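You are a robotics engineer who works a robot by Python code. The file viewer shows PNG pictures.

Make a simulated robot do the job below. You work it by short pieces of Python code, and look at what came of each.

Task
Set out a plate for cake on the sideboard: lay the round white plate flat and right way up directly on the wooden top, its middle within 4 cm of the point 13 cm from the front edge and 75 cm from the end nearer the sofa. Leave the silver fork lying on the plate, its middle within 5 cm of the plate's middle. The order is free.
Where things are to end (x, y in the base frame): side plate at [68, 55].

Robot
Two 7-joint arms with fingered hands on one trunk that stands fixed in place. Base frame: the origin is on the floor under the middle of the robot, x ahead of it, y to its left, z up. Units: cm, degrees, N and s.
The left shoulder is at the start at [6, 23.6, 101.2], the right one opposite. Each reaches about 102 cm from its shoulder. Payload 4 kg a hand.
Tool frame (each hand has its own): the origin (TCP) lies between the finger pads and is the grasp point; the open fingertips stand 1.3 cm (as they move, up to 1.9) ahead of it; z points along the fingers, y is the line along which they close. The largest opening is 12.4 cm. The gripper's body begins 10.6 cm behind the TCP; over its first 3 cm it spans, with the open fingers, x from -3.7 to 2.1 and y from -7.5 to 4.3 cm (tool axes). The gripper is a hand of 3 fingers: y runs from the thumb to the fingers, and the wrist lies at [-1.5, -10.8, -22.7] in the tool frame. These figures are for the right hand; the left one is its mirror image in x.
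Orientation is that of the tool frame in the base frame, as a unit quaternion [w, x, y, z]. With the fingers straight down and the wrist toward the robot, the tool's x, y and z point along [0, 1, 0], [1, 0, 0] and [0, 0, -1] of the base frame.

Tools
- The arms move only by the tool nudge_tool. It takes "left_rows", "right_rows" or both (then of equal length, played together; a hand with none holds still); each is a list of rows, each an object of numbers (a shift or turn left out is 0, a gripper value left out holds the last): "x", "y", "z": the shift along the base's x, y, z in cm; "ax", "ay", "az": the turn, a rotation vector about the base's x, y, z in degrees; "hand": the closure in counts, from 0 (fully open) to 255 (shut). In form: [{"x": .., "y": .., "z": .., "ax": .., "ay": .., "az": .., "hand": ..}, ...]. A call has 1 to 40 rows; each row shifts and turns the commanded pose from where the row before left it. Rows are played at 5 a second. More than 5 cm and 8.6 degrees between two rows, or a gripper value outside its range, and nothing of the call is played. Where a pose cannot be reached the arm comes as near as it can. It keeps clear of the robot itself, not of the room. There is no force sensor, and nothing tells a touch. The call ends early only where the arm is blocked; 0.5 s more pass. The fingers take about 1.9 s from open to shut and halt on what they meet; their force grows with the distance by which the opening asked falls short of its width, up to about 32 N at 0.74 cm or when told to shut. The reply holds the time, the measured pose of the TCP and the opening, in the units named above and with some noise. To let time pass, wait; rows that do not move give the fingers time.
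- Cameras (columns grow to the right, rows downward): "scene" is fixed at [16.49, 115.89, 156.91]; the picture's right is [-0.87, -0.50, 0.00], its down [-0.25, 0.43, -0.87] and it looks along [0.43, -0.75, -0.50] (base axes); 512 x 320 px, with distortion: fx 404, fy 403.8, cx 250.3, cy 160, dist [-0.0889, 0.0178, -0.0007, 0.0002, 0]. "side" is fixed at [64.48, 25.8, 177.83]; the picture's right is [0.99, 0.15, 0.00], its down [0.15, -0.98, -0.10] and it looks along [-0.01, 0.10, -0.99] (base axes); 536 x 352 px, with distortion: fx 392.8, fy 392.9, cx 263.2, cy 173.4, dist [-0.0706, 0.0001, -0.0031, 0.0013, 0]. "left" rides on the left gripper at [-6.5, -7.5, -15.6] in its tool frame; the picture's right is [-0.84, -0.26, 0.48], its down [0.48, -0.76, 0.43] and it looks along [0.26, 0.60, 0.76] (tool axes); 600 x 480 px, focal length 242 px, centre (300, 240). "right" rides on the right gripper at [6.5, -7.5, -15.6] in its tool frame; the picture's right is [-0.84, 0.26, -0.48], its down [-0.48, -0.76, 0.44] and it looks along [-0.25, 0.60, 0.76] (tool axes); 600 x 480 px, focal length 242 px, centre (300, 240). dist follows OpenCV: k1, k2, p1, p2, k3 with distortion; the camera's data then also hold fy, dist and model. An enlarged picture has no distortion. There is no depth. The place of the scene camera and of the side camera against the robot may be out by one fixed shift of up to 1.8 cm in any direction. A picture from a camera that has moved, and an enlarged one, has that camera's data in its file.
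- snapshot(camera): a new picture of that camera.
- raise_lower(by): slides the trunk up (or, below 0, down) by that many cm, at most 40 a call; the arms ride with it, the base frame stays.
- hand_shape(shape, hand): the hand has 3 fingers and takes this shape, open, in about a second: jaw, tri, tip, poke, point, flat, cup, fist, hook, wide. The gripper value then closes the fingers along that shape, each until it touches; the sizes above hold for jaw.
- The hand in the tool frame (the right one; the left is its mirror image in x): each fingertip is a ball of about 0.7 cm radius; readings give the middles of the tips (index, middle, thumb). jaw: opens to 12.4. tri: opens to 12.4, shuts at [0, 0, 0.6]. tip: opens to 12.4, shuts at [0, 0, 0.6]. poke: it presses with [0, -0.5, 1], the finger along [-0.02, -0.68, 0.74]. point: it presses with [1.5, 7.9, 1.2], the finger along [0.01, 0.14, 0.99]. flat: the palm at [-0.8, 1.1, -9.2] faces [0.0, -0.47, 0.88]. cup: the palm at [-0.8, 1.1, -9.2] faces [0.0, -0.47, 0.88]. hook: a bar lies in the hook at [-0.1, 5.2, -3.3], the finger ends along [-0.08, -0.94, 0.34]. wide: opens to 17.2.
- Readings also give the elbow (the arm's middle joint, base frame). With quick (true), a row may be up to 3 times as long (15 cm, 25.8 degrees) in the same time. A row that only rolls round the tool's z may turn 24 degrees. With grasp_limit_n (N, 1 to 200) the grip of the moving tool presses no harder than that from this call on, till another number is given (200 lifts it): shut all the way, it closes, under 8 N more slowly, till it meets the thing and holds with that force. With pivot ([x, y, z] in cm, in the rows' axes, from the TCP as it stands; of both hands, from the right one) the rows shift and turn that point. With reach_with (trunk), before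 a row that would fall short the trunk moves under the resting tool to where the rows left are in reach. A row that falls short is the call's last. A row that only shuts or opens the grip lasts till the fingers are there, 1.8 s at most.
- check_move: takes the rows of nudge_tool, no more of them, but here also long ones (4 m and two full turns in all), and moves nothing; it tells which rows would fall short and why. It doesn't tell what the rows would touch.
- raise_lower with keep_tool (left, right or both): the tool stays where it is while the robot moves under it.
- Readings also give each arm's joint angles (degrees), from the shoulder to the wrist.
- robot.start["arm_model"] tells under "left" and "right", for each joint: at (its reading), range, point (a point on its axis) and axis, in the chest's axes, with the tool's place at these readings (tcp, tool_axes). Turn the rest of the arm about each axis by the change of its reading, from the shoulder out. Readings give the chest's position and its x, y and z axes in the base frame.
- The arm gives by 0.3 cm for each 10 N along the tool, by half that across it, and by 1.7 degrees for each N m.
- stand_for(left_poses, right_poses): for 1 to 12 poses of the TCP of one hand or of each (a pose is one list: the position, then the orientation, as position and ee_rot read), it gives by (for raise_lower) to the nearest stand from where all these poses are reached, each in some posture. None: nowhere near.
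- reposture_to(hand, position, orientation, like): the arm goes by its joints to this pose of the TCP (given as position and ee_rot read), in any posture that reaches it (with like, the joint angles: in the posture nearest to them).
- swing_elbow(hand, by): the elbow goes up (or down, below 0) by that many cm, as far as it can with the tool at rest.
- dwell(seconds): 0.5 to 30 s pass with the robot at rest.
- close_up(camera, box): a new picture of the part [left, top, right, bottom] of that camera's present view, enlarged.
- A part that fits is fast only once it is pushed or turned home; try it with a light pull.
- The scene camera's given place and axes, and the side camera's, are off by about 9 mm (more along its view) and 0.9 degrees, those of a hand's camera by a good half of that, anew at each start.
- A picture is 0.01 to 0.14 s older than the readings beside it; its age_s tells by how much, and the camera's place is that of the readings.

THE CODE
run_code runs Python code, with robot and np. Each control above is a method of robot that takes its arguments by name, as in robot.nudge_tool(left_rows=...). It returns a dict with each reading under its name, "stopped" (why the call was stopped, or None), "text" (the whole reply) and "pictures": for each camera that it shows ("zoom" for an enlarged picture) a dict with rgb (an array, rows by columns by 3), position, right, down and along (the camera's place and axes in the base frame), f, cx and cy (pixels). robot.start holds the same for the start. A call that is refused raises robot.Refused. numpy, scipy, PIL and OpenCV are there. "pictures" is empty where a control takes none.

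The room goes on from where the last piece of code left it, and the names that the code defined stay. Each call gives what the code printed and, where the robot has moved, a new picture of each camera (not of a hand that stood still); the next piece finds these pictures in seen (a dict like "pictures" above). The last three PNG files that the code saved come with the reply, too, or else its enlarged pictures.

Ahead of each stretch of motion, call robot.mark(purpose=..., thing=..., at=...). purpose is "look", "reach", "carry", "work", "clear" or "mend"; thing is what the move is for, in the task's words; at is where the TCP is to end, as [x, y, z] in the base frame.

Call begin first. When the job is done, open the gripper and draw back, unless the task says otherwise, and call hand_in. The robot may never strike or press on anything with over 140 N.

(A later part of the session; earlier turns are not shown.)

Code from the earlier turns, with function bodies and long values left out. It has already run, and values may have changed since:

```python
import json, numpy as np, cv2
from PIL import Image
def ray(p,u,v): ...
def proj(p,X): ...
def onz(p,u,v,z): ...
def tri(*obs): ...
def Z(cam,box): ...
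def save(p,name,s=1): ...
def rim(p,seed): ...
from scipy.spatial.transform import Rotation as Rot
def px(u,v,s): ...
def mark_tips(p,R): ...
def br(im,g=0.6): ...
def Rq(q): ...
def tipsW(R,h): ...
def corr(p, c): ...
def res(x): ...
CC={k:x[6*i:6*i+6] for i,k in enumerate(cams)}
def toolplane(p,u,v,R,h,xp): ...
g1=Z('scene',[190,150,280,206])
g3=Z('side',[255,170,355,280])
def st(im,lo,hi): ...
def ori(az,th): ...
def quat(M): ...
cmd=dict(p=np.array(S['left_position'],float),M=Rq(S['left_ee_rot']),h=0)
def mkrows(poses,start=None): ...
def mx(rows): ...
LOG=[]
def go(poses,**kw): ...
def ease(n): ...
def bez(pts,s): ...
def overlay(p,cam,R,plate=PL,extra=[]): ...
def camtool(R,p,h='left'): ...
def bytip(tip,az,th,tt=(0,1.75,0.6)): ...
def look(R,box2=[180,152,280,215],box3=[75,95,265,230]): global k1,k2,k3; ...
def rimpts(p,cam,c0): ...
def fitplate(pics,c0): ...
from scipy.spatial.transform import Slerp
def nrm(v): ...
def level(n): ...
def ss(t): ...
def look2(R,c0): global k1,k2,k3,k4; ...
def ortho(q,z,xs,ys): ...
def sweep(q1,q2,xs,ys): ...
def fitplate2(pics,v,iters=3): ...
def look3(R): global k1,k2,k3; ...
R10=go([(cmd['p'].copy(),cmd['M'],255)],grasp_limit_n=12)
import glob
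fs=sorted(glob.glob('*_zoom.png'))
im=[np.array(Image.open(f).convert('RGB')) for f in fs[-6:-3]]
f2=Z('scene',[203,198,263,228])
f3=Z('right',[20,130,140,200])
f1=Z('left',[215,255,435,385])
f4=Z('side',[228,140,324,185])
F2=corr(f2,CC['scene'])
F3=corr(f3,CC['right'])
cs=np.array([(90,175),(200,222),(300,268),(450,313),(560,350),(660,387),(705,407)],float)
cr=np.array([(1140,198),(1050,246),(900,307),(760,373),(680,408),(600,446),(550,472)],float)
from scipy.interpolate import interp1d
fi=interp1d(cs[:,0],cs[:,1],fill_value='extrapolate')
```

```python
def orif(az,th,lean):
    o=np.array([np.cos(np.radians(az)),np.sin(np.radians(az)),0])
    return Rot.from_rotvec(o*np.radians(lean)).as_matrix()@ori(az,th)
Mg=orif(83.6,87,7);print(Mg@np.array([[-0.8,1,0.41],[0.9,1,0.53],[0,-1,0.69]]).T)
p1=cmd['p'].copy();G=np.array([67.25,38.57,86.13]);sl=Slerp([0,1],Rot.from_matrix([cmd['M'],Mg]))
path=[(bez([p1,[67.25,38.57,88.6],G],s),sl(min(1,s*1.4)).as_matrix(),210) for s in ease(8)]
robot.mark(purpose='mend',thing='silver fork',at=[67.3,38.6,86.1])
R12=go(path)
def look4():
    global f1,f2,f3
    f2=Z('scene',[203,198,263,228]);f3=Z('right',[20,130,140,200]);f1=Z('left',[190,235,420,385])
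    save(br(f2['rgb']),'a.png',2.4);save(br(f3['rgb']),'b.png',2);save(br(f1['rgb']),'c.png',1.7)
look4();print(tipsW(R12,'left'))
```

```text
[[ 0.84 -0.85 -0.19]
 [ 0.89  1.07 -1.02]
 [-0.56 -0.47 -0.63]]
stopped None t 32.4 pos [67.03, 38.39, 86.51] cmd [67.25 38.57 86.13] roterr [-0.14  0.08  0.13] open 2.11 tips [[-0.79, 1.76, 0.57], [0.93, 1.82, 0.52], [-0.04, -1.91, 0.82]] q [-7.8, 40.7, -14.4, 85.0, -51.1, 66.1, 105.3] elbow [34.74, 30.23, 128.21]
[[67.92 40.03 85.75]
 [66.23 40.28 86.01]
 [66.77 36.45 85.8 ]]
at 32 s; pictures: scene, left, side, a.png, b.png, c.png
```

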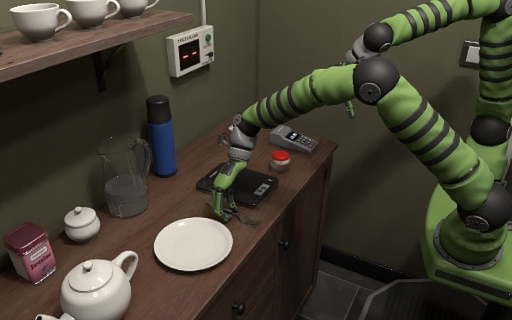

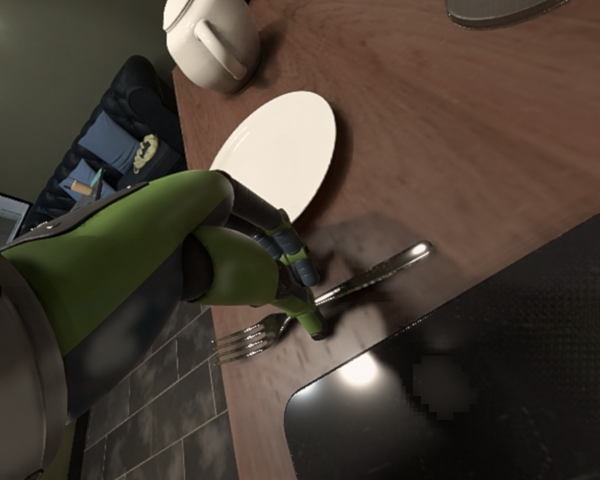

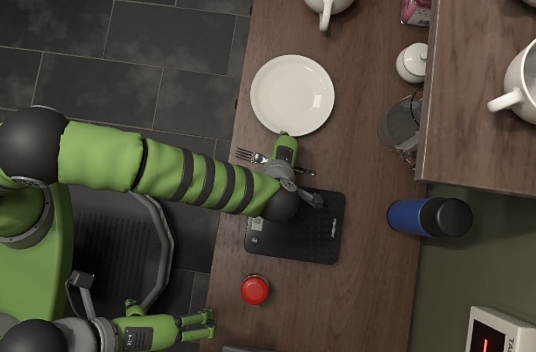

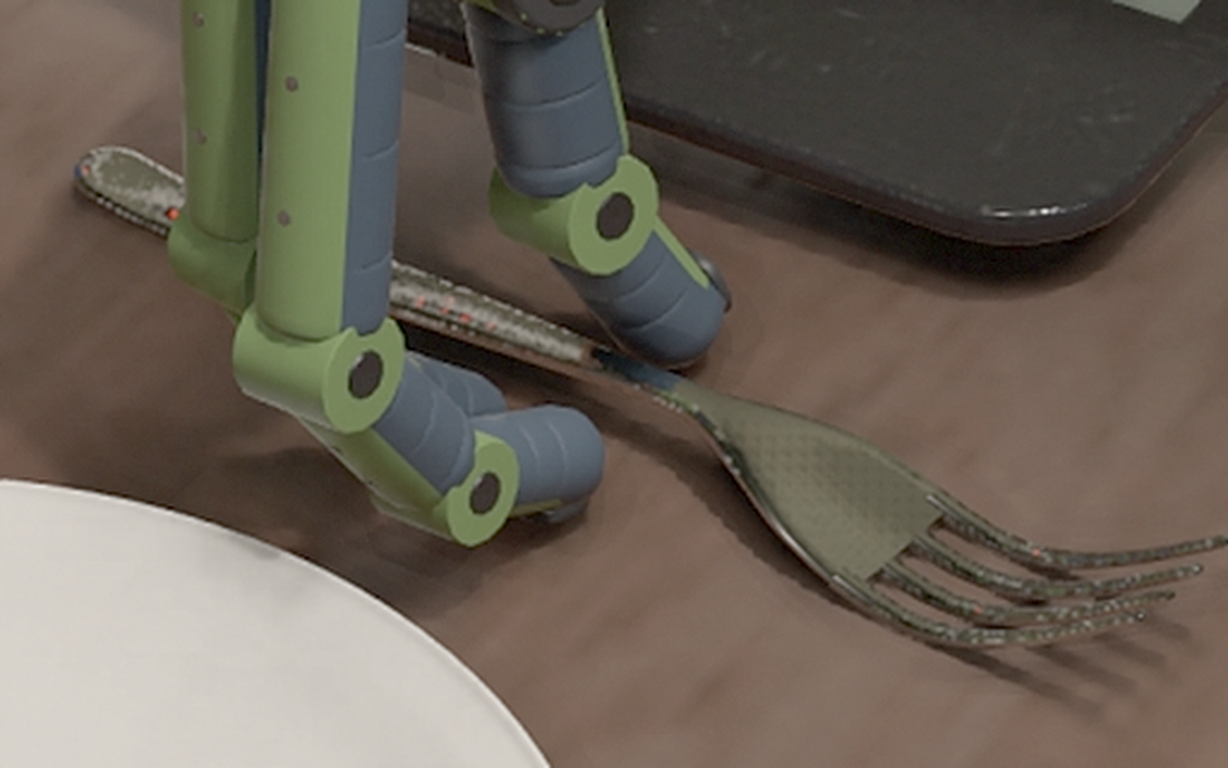

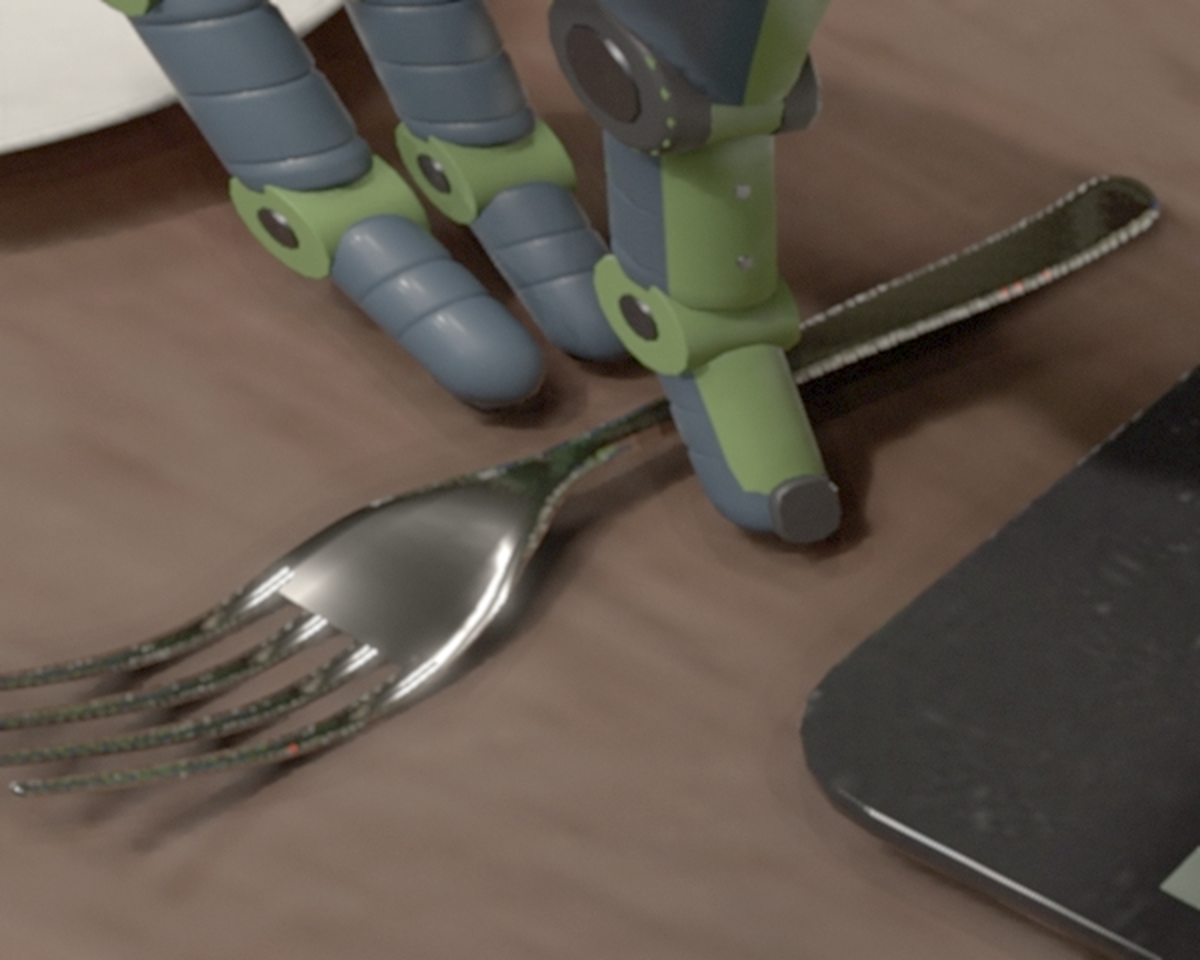

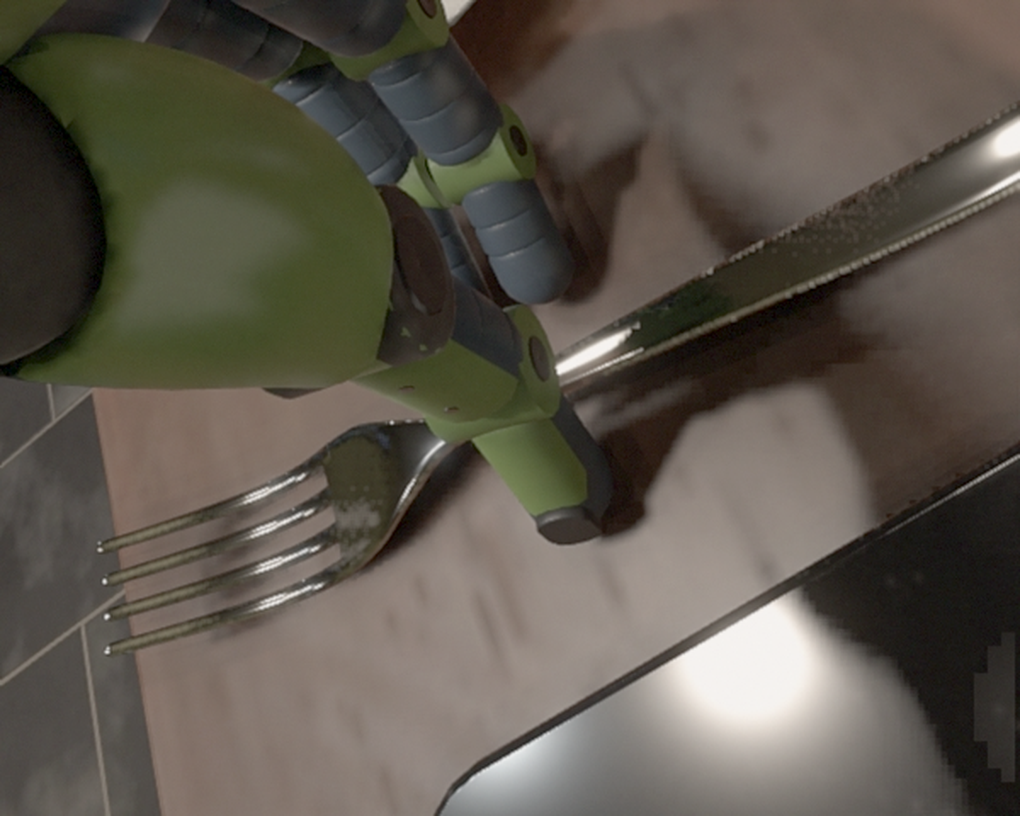

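```python
F2=corr(f2,CC['scene']);F3=corr(f3,CC['right'])
for n,o_ in {'mtip':[(557,453),(487,352)],'ttip':[(672,315),(762,473)],'mDIP':[(485,493),(277,228)],'tIP':[(615,216),(637,318)],'tnail':[(714,280),(806,510)]}.items():
    X,e=tri((F2,*px(*o_[0],2.4)),(F3,*px(*o_[1],2)));print(n,X,e,cmd['M'].T@(X-cmd['p']))
print('cam',f1['position'],cmd['p']+cmd['M']@[-6.5,-7.5,-15.6])
print(R12['text'])
```

```text
mtip [66.55 40.3  85.96] [0.09, 0.09] [0.86 1.66 0.19]
ttip [66.96 36.69 85.81] [0.15, 0.15] [ 0.03 -1.88  0.42]
mDIP [66.18 42.6  86.97] [0.05, 0.05] [ 1.6   3.84 -0.85]
tIP [66.95 37.98 88.29] [0.03, 0.03] [ 0.49 -0.73 -2.08]
tnail [66.75 35.83 85.91] [0.11, 0.11] [ 0.17 -2.76  0.39]
cam [ 74.78  30.79 101.5 ] [ 74.85  31.   101.19]
t: 32.4
left_position: [67.03, 38.39, 86.51]
left_ee_rot: [-0.063, 0.053, 0.996, -0.024]
left_opening: 2.11
left_shape: jaw
left_fingertips: [[-0.79, 1.76, 0.57], [0.93, 1.82, 0.52], [-0.04, -1.91, 0.82]]
left_joint angles: [-7.8, 40.7, -14.4, 85.0, -51.1, 66.1, 105.3]
left_elbow: [34.74, 30.23, 128.21]
right_position: [51.62, 7.14, 108.95]
right_ee_rot: [0.001, 0.707, 0.707, -0.002]
right_opening: 12.37
right_shape: jaw
right_fingertips: [[0.8, 6.86, 0.49], [-0.91, 6.91, 0.52], [0.03, -6.86, 0.17]]
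right_joint angles: [-71.8, 23.8, -30.8, 101.7, -36.9, 47.7, 61.0]
right_elbow: [13.66, -19.1, 140.23]
left joints allow a turn about the tool's z of: [210.0, -80.0]
trunk travel left (down, up): [-37.5, 21.5]
chest position: [0.34, 0.04, 101.16]
chest axes: [[1.0, 0.0, -0.0019], [0.0, 1.0, -0.0007], [0.0019, 0.0007, 1.0]]
at 32 s; pictures: none, as the robot has not moved
```

```python
robot.mark(purpose='mend',thing='silver fork',at=[67.3,38.6,86.1])
R13=go([(cmd['p'].copy(),cmd['M'],255)],grasp_limit_n=12)
look4();print(tipsW(R13,'left'));print('cam',f1['position'],cmd['p']+cmd['M']@[-6.5,-7.5,-15.6])
```

```text
stopped None t 33.5 pos [67.06, 38.54, 86.39] cmd [67.25 38.57 86.13] roterr [ 0.09 -0.04  0.23] open 0.56 tips [[-0.85, 0.82, 0.5], [0.86, 0.76, 0.51], [0.0, -1.14, 0.71]] q [-7.8, 40.7, -14.5, 85.0, -51.1, 66.1, 105.4] elbow [34.63, 30.16, 128.18]
[[67.92 39.25 85.75]
 [66.22 39.37 85.95]
 [66.86 37.38 85.74]]
cam [ 74.8   30.83 101.46] [ 74.85  31.   101.19]
at 34 s; pictures: scene, left, side, a.png, b.png, c.png
```

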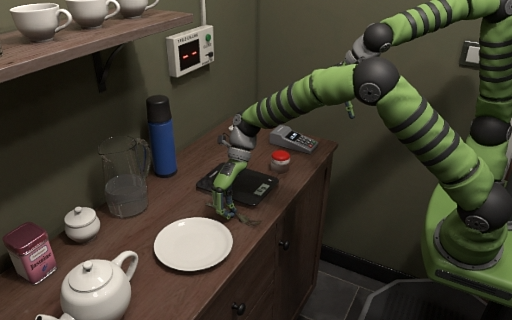

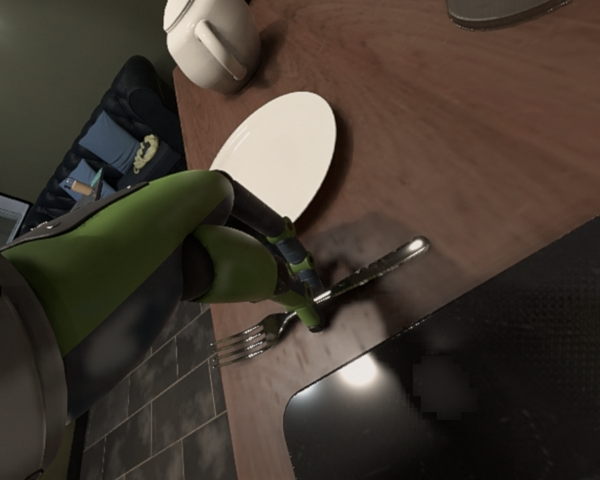

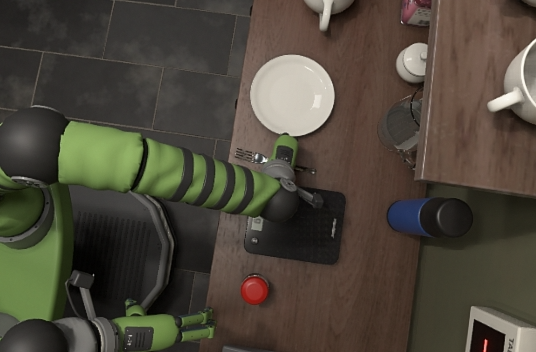

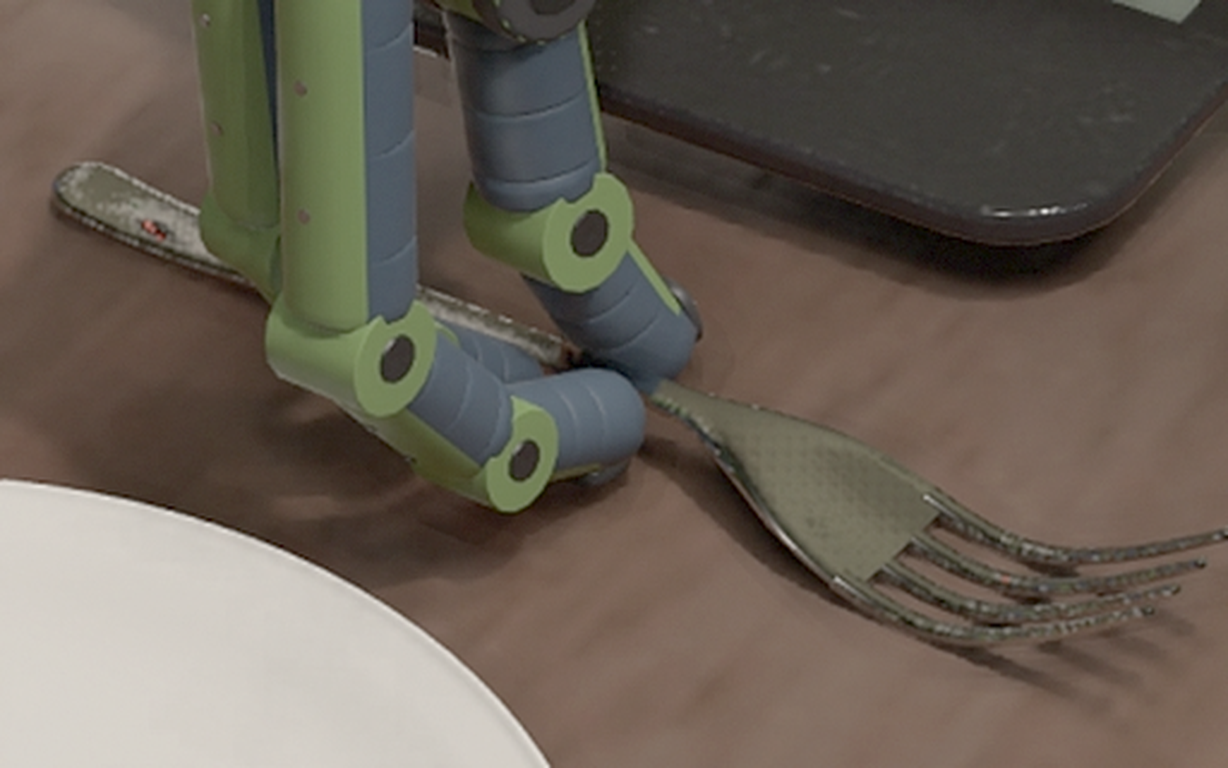

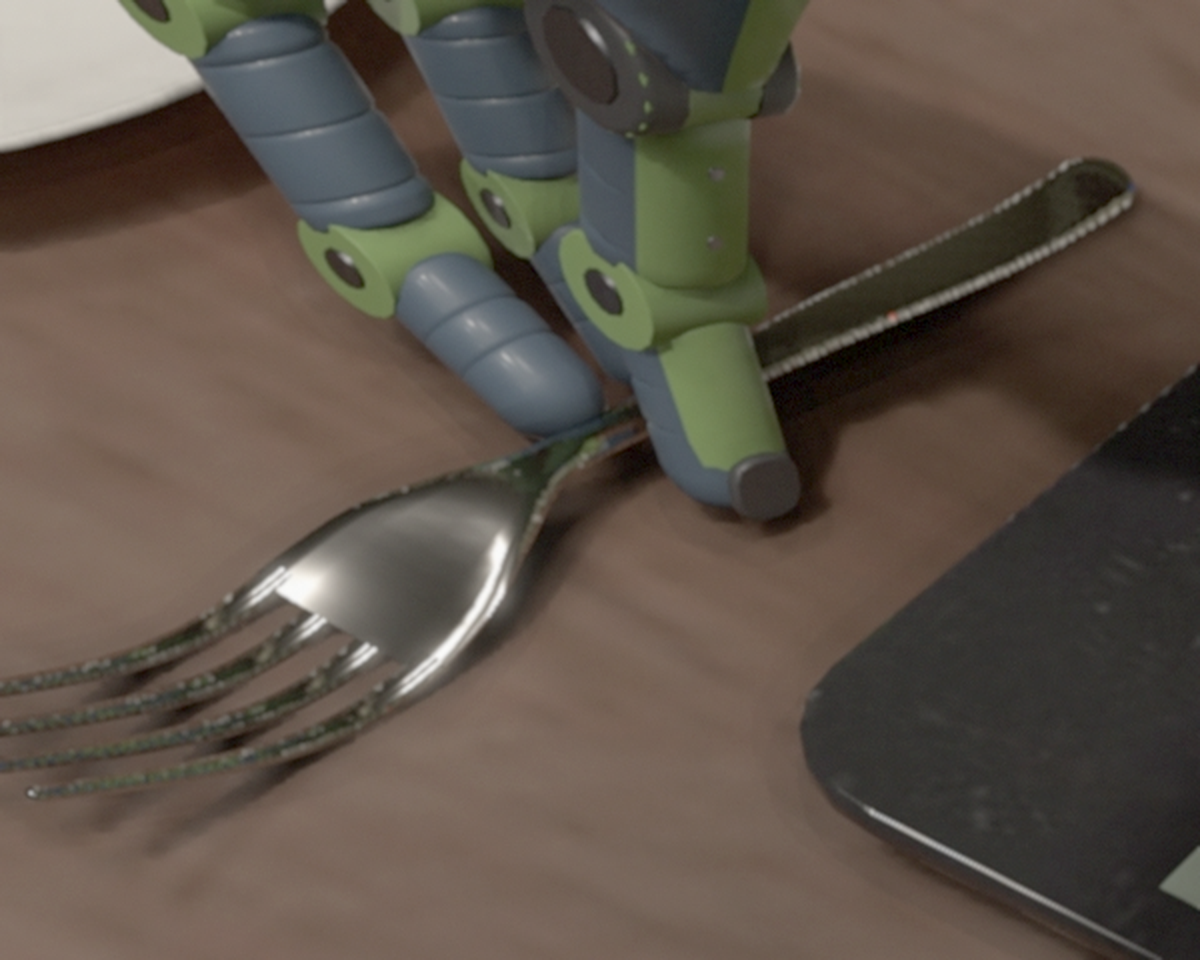

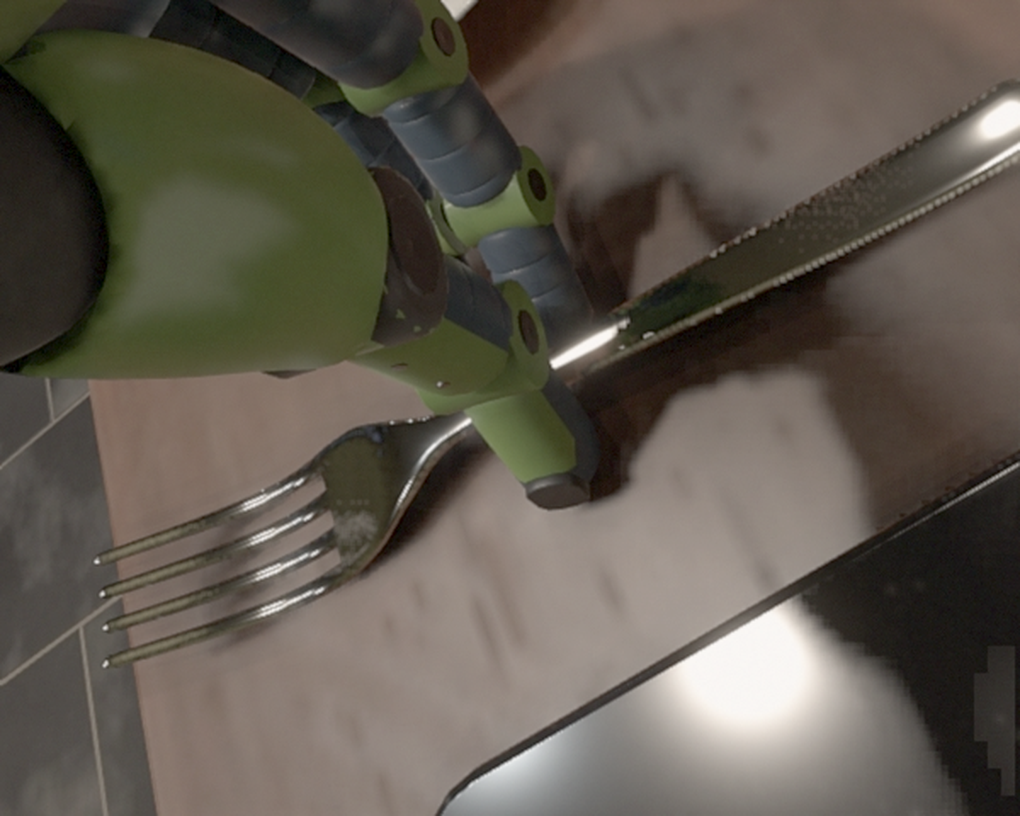

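```python
p1=cmd['p'].copy()
robot.mark(purpose='carry',thing='silver fork',at=[70.0,54.8,88.0])
R14=go([(p1+[0.1*s,0.8*s*s,3.6*s],cmd['M'],255) for s in ease(6)])
f2=Z('scene',[198,183,268,227]);f3=Z('right',[0,95,140,195]);f1=Z('left',[190,220,440,390])
save(br(f2['rgb']),'a.png',2.2);save(br(f3['rgb']),'b.png',2);save(br(f1['rgb']),'c.png',1.7)
```

```text
stopped None t 35.4 pos [66.99, 39.21, 89.84] cmd [67.35 39.37 89.73] roterr [-0.02  0.19  0.12] open 0.0 tips [[-0.79, 0.16, 0.55], [0.85, 0.34, 0.49], [0.05, -0.54, 0.71]] q [-8.2, 38.3, -14.5, 83.4, -50.2, 68.8, 102.1] elbow [33.42, 30.57, 129.2]
at 36 s; pictures: scene, left, side, a.png, b.png, c.png
```

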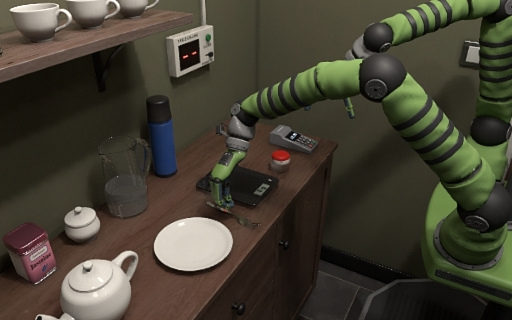

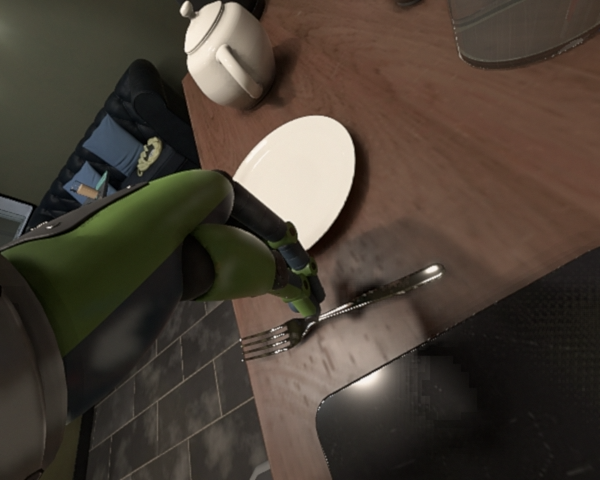

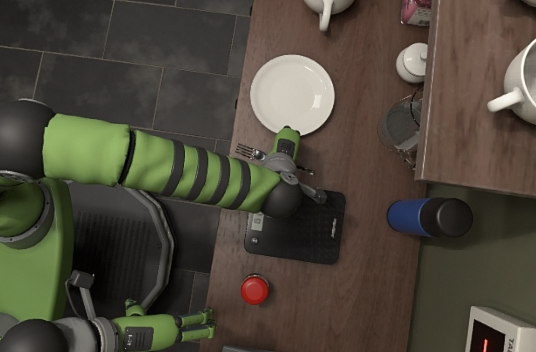

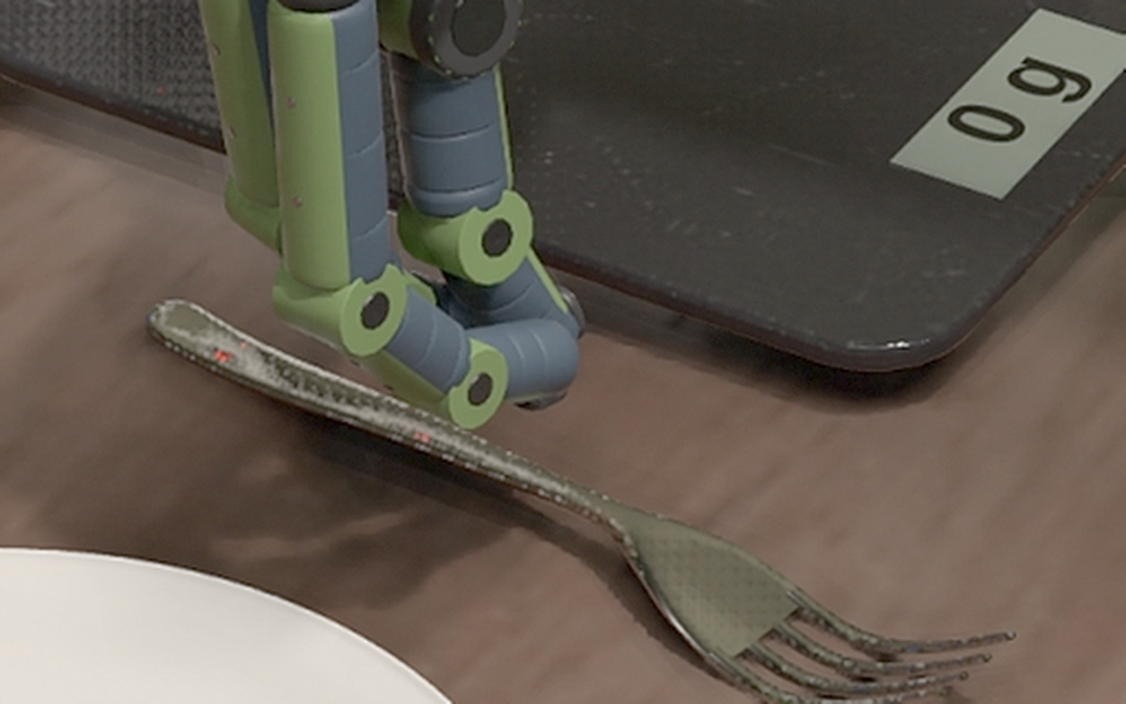

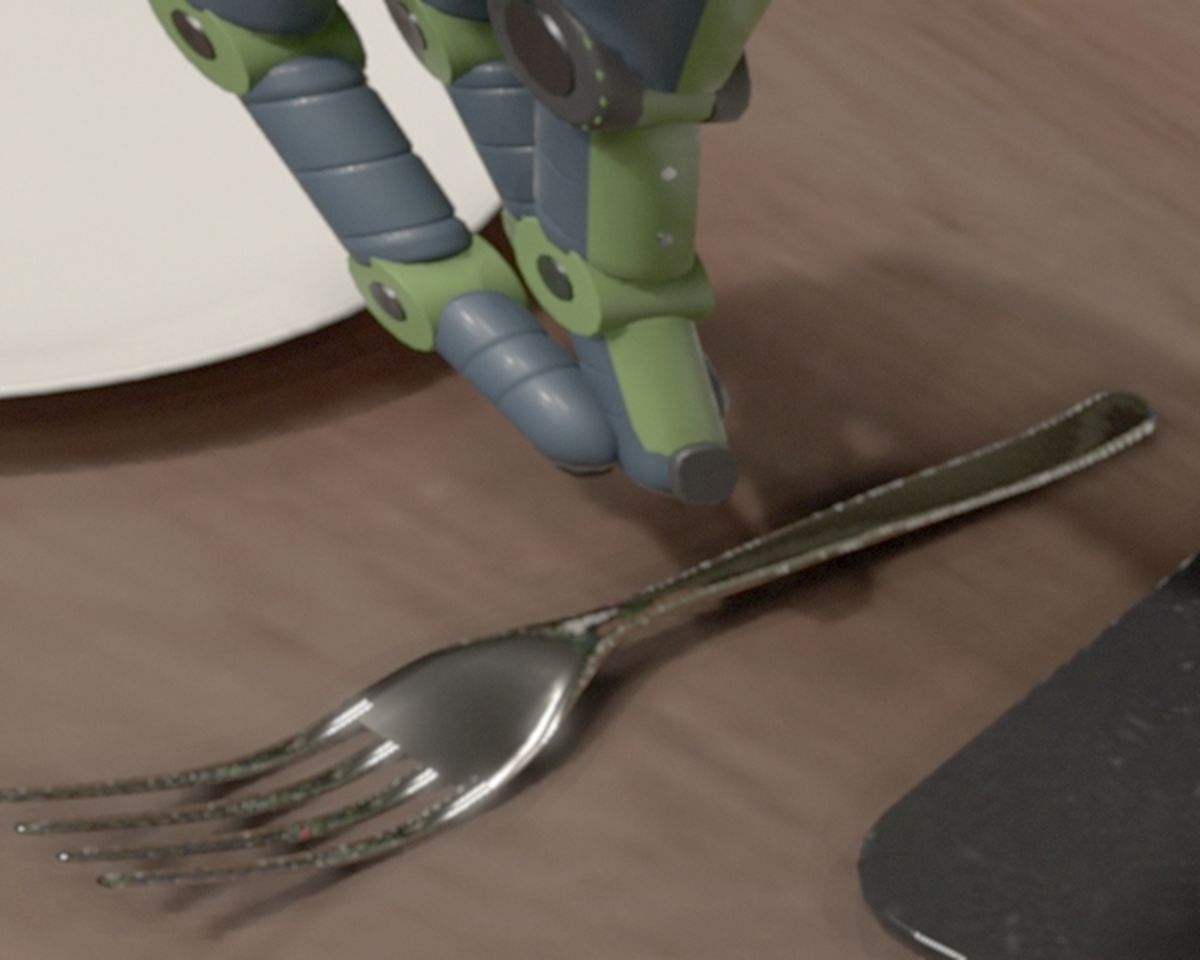

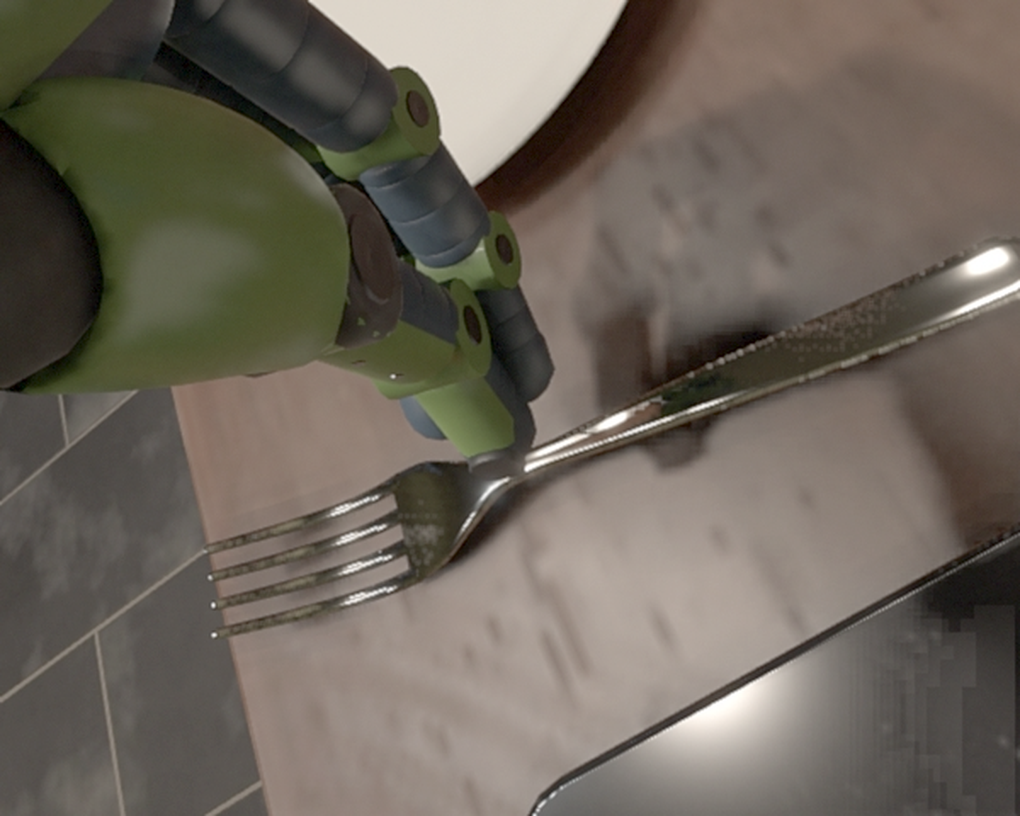

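```python
F2=corr(f2,CC['scene']);F3=corr(f3,CC['right'])
cs=np.array([(160,322),(250,365),(330,400),(420,436),(500,467),(590,503),(625,520)],float)
cr=np.array([(1140,412),(1050,456),(900,510),(780,553),(700,583),(640,607),(595,630)],float)
fi=interp1d(cs[:,0],cs[:,1],fill_value='extrapolate');CL=[]
for uv in cr:
    best=min(((sum(r[1]),r[0]) for u in np.arange(140,660,2.) for r in [tri((F2,*px(u,float(fi(u)),2.2)),(F3,*px(*uv,2)))]),key=lambda t:t[0]);print(best);CL.append(best[1])
for n,o_ in {'tine2':[(965,677),(22,828)],'tine3':[(987,658),(63,857)],'tine4':[(1011,636),(105,881)]}.items():
    print(n,tri((F2,*px(*o_[0],2.2)),(F3,*px(*o_[1],2))))
CL=np.array(CL);k_=np.polyfit(CL[:,0],CL[:,1],1);print('dir',np.degrees(np.arctan(k_[0])),'y at 66.7',np.polyval(k_,66.7))
G1=corr(g1,CC['scene'])
for z in(87.0,87.3,87.6): print(z,[np.hypot(*(onz(G1,*px(*uv,2),z)[:2]-[75.07,25.08])).round(2) for uv in[(490,226),(480,436),(315,310)]])
G3=corr(g3,CC['side']);print([np.hypot(*(onz(G3,*px(*uv,2),87.3)[:2]-[75.07,25.08])).round(2) for uv in[(520,190),(372,335),(672,330)]])
```

```text
(0.02, array([76.44, 37.25, 84.87]))
(0.02, array([74.18, 37.57, 84.94]))
(0.02, array([70.93, 38.17, 85.33]))
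(0.02, array([68.55, 38.57, 85.65]))
(0.02, array([67.07, 38.82, 85.84]))
(0.0, array([65.98, 38.97, 85.96]))
(0.02, array([65.16, 39.07, 85.97]))
tine2 (array([57.33, 40.69, 86.82]), [0.06, 0.06])
tine3 (array([57.23, 40.06, 86.81]), [0.04, 0.04])
tine4 (array([57.13, 39.41, 86.88]), [0.06, 0.06])
dir -9.397692637342008 y at 66.7 38.85356538831786
87.0 [np.float64(5.52), np.float64(5.13), np.float64(4.97)]
87.3 [np.float64(5.04), np.float64(5.56), np.float64(4.85)]
87.6 [np.float64(4.56), np.float64(5.99), np.float64(4.77)]
[np.float64(5.42), np.float64(5.4), np.float64(5.52)]
at 36 s; pictures: none, as the robot has not moved
```

```python
Mg=orif(80.6,88,1)
p1=cmd['p'].copy();G=np.array([66.55,39.07,86.25]);sl=Slerp([0,1],Rot.from_matrix([cmd['M'],Mg]))
path=[(bez([p1,[66.55,39.07,88.6],G],s),sl(min(1,s*1.4)).as_matrix(),218) for s in ease(8)]
robot.mark(purpose='mend',thing='silver fork',at=[66.6,39.1,86.3])
R15=go(path)
look4();print(tipsW(R15,'left'));print('cam',f1['position'],cmd['p']+cmd['M']@[-6.5,-7.5,-15.6])
```

```text
stopped None t 37.9 pos [66.35, 38.93, 86.44] cmd [66.55 39.07 86.25] roterr [0.22 0.31 0.09] open 1.87 tips [[-0.75, 1.64, 0.49], [0.87, 1.61, 0.38], [0.2, -1.75, 0.85]] q [-8.1, 36.3, -14.6, 93.5, -57.6, 57.8, 111.8] elbow [32.59, 31.19, 130.51]
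[[67.34 40.41 85.88]
 [65.74 40.65 86.03]
 [65.85 37.21 85.65]]
cam [ 72.    30.93 101.99] [ 72.1   31.11 101.99]
at 38 s; pictures: scene, left, side, a.png, b.png, c.png
```

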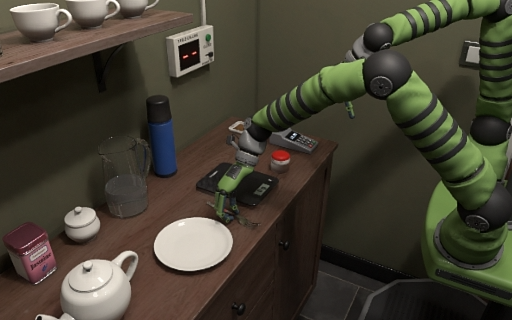

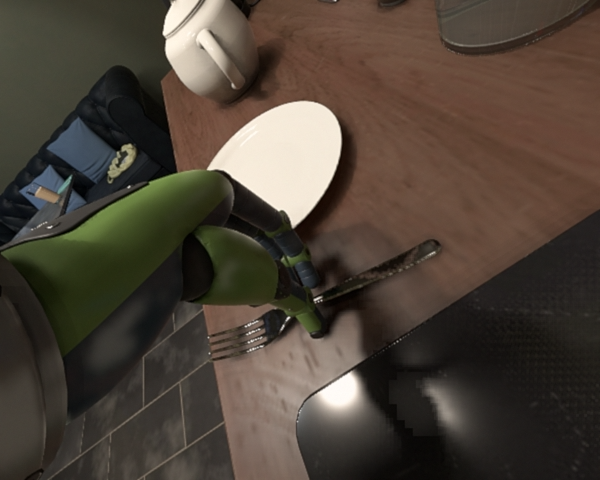

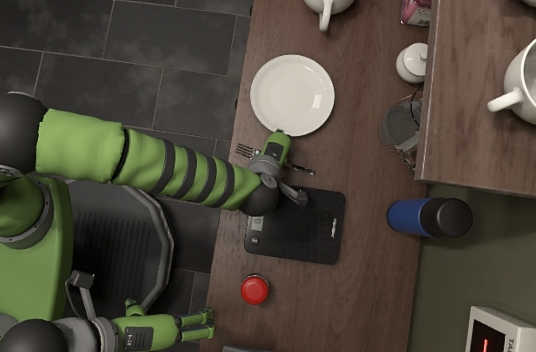

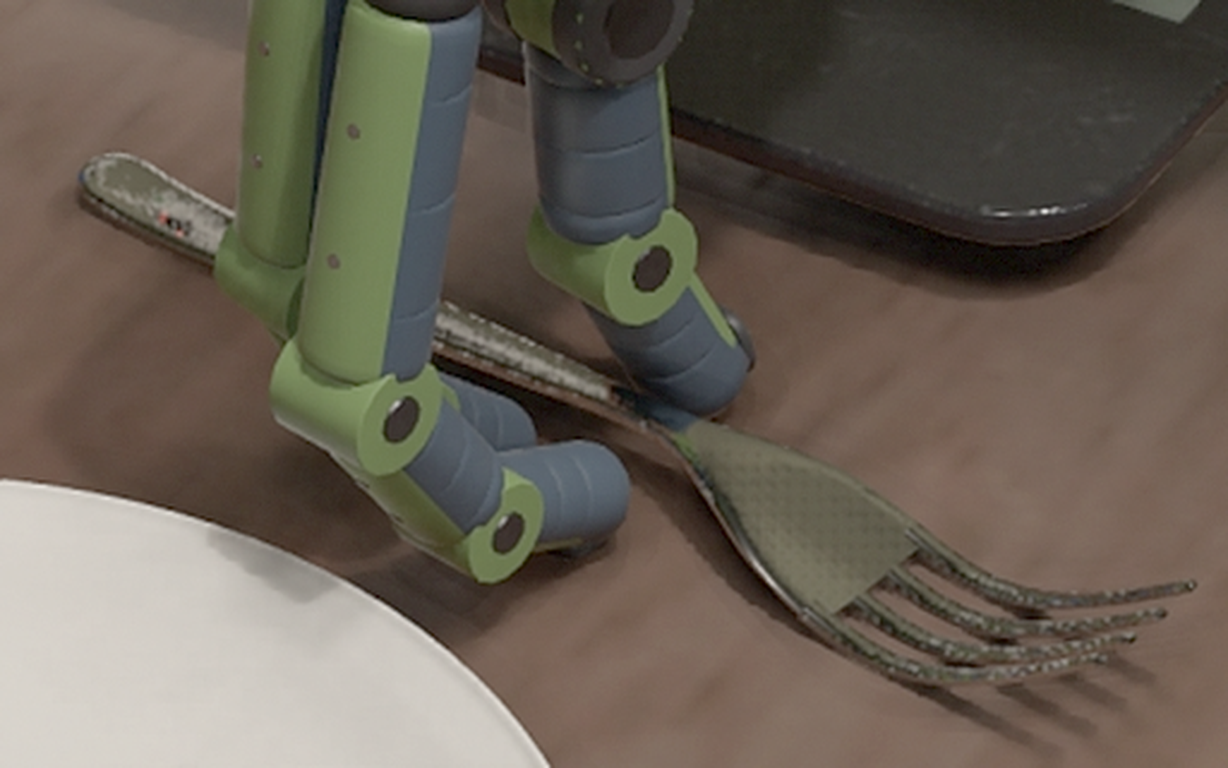

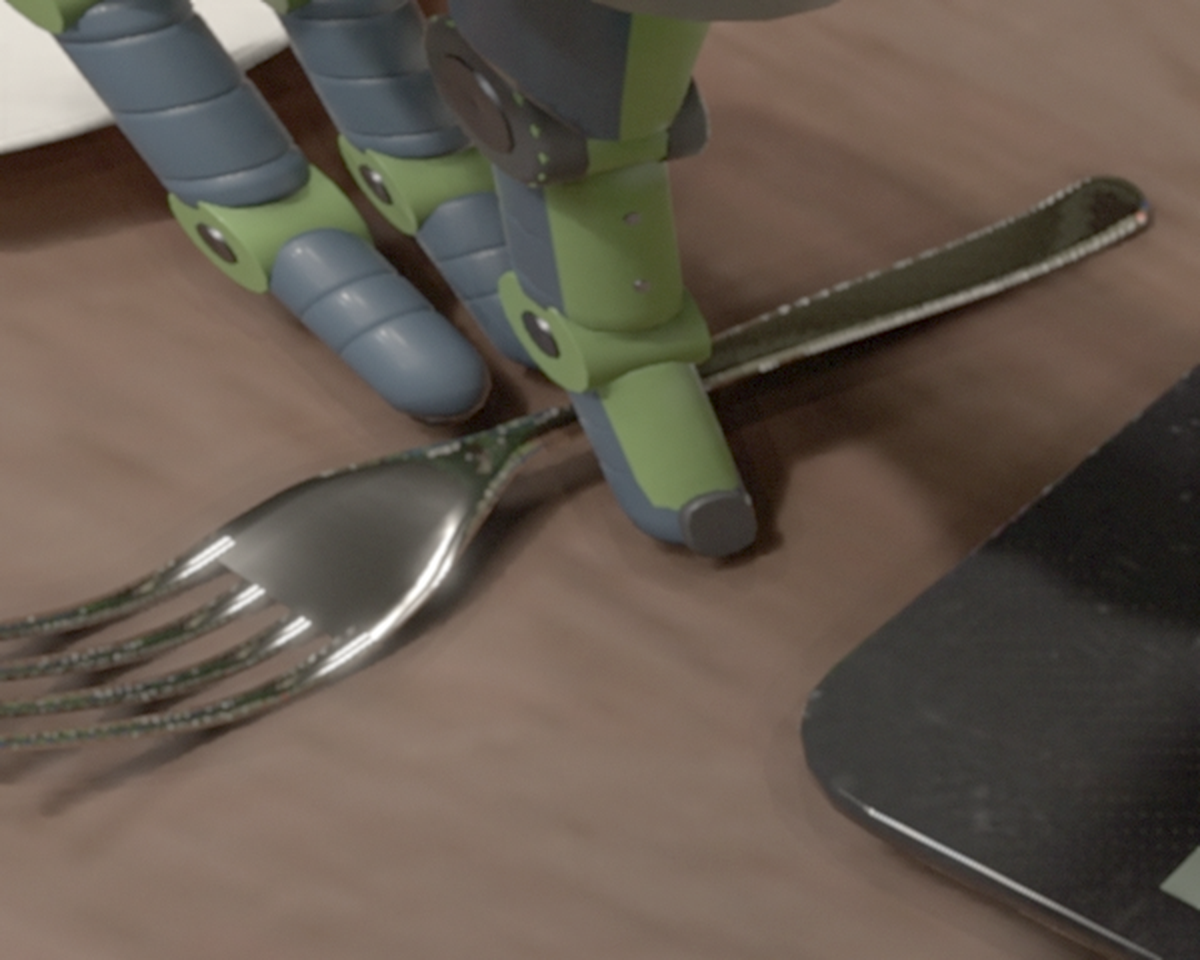

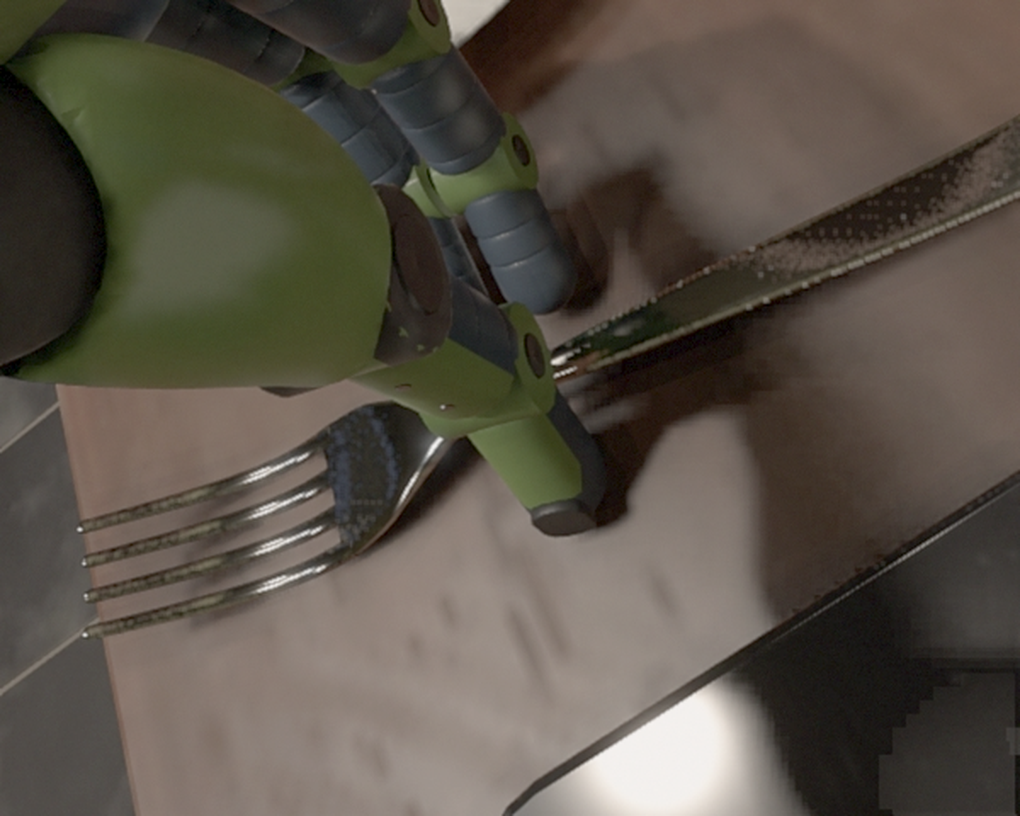

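```python
F2=corr(f2,CC['scene']);F3=corr(f3,CC['right'])
for n,o_ in {'mtip':[(582,489),(434,368)],'ttip':[(697,367),(679,489)],'mDIP':[(508,533),(217,243)],'tIP':[(652,270),(541,334)],'tnail':[(738,338),(718,523)]}.items():
    X,e=tri((F2,*px(*o_[0],2.4)),(F3,*px(*o_[1],2)));print(n,X,e,cmd['M'].T@(X-cmd['p']))
h2=Z('scene',[218,207,244,224]);h3=Z('right',[50,155,104,192]);h1=Z('left',[280,265,345,350])
save(br(h2['rgb'],.45),'a.png',2);save(br(h3['rgb'],.45),'b.png',1.7);save(br(h1['rgb'],.45),'c.png',1.7)
```

```text
mtip [65.95 40.62 85.8 ] [0.1, 0.1] [0.83 1.45 0.41]
ttip [66.15 37.33 85.63] [0.13, 0.13] [ 0.1  -1.76  0.69]
mDIP [65.6  42.96 86.78] [0.06, 0.06] [ 1.58  3.66 -0.63]
tIP [65.99 38.6  88.16] [0.05, 0.05] [ 0.51 -0.62 -1.88]
tnail [65.92 36.57 85.7 ] [0.12, 0.12] [ 0.21 -2.55  0.64]
at 38 s; pictures: a.png, b.png, c.png
```

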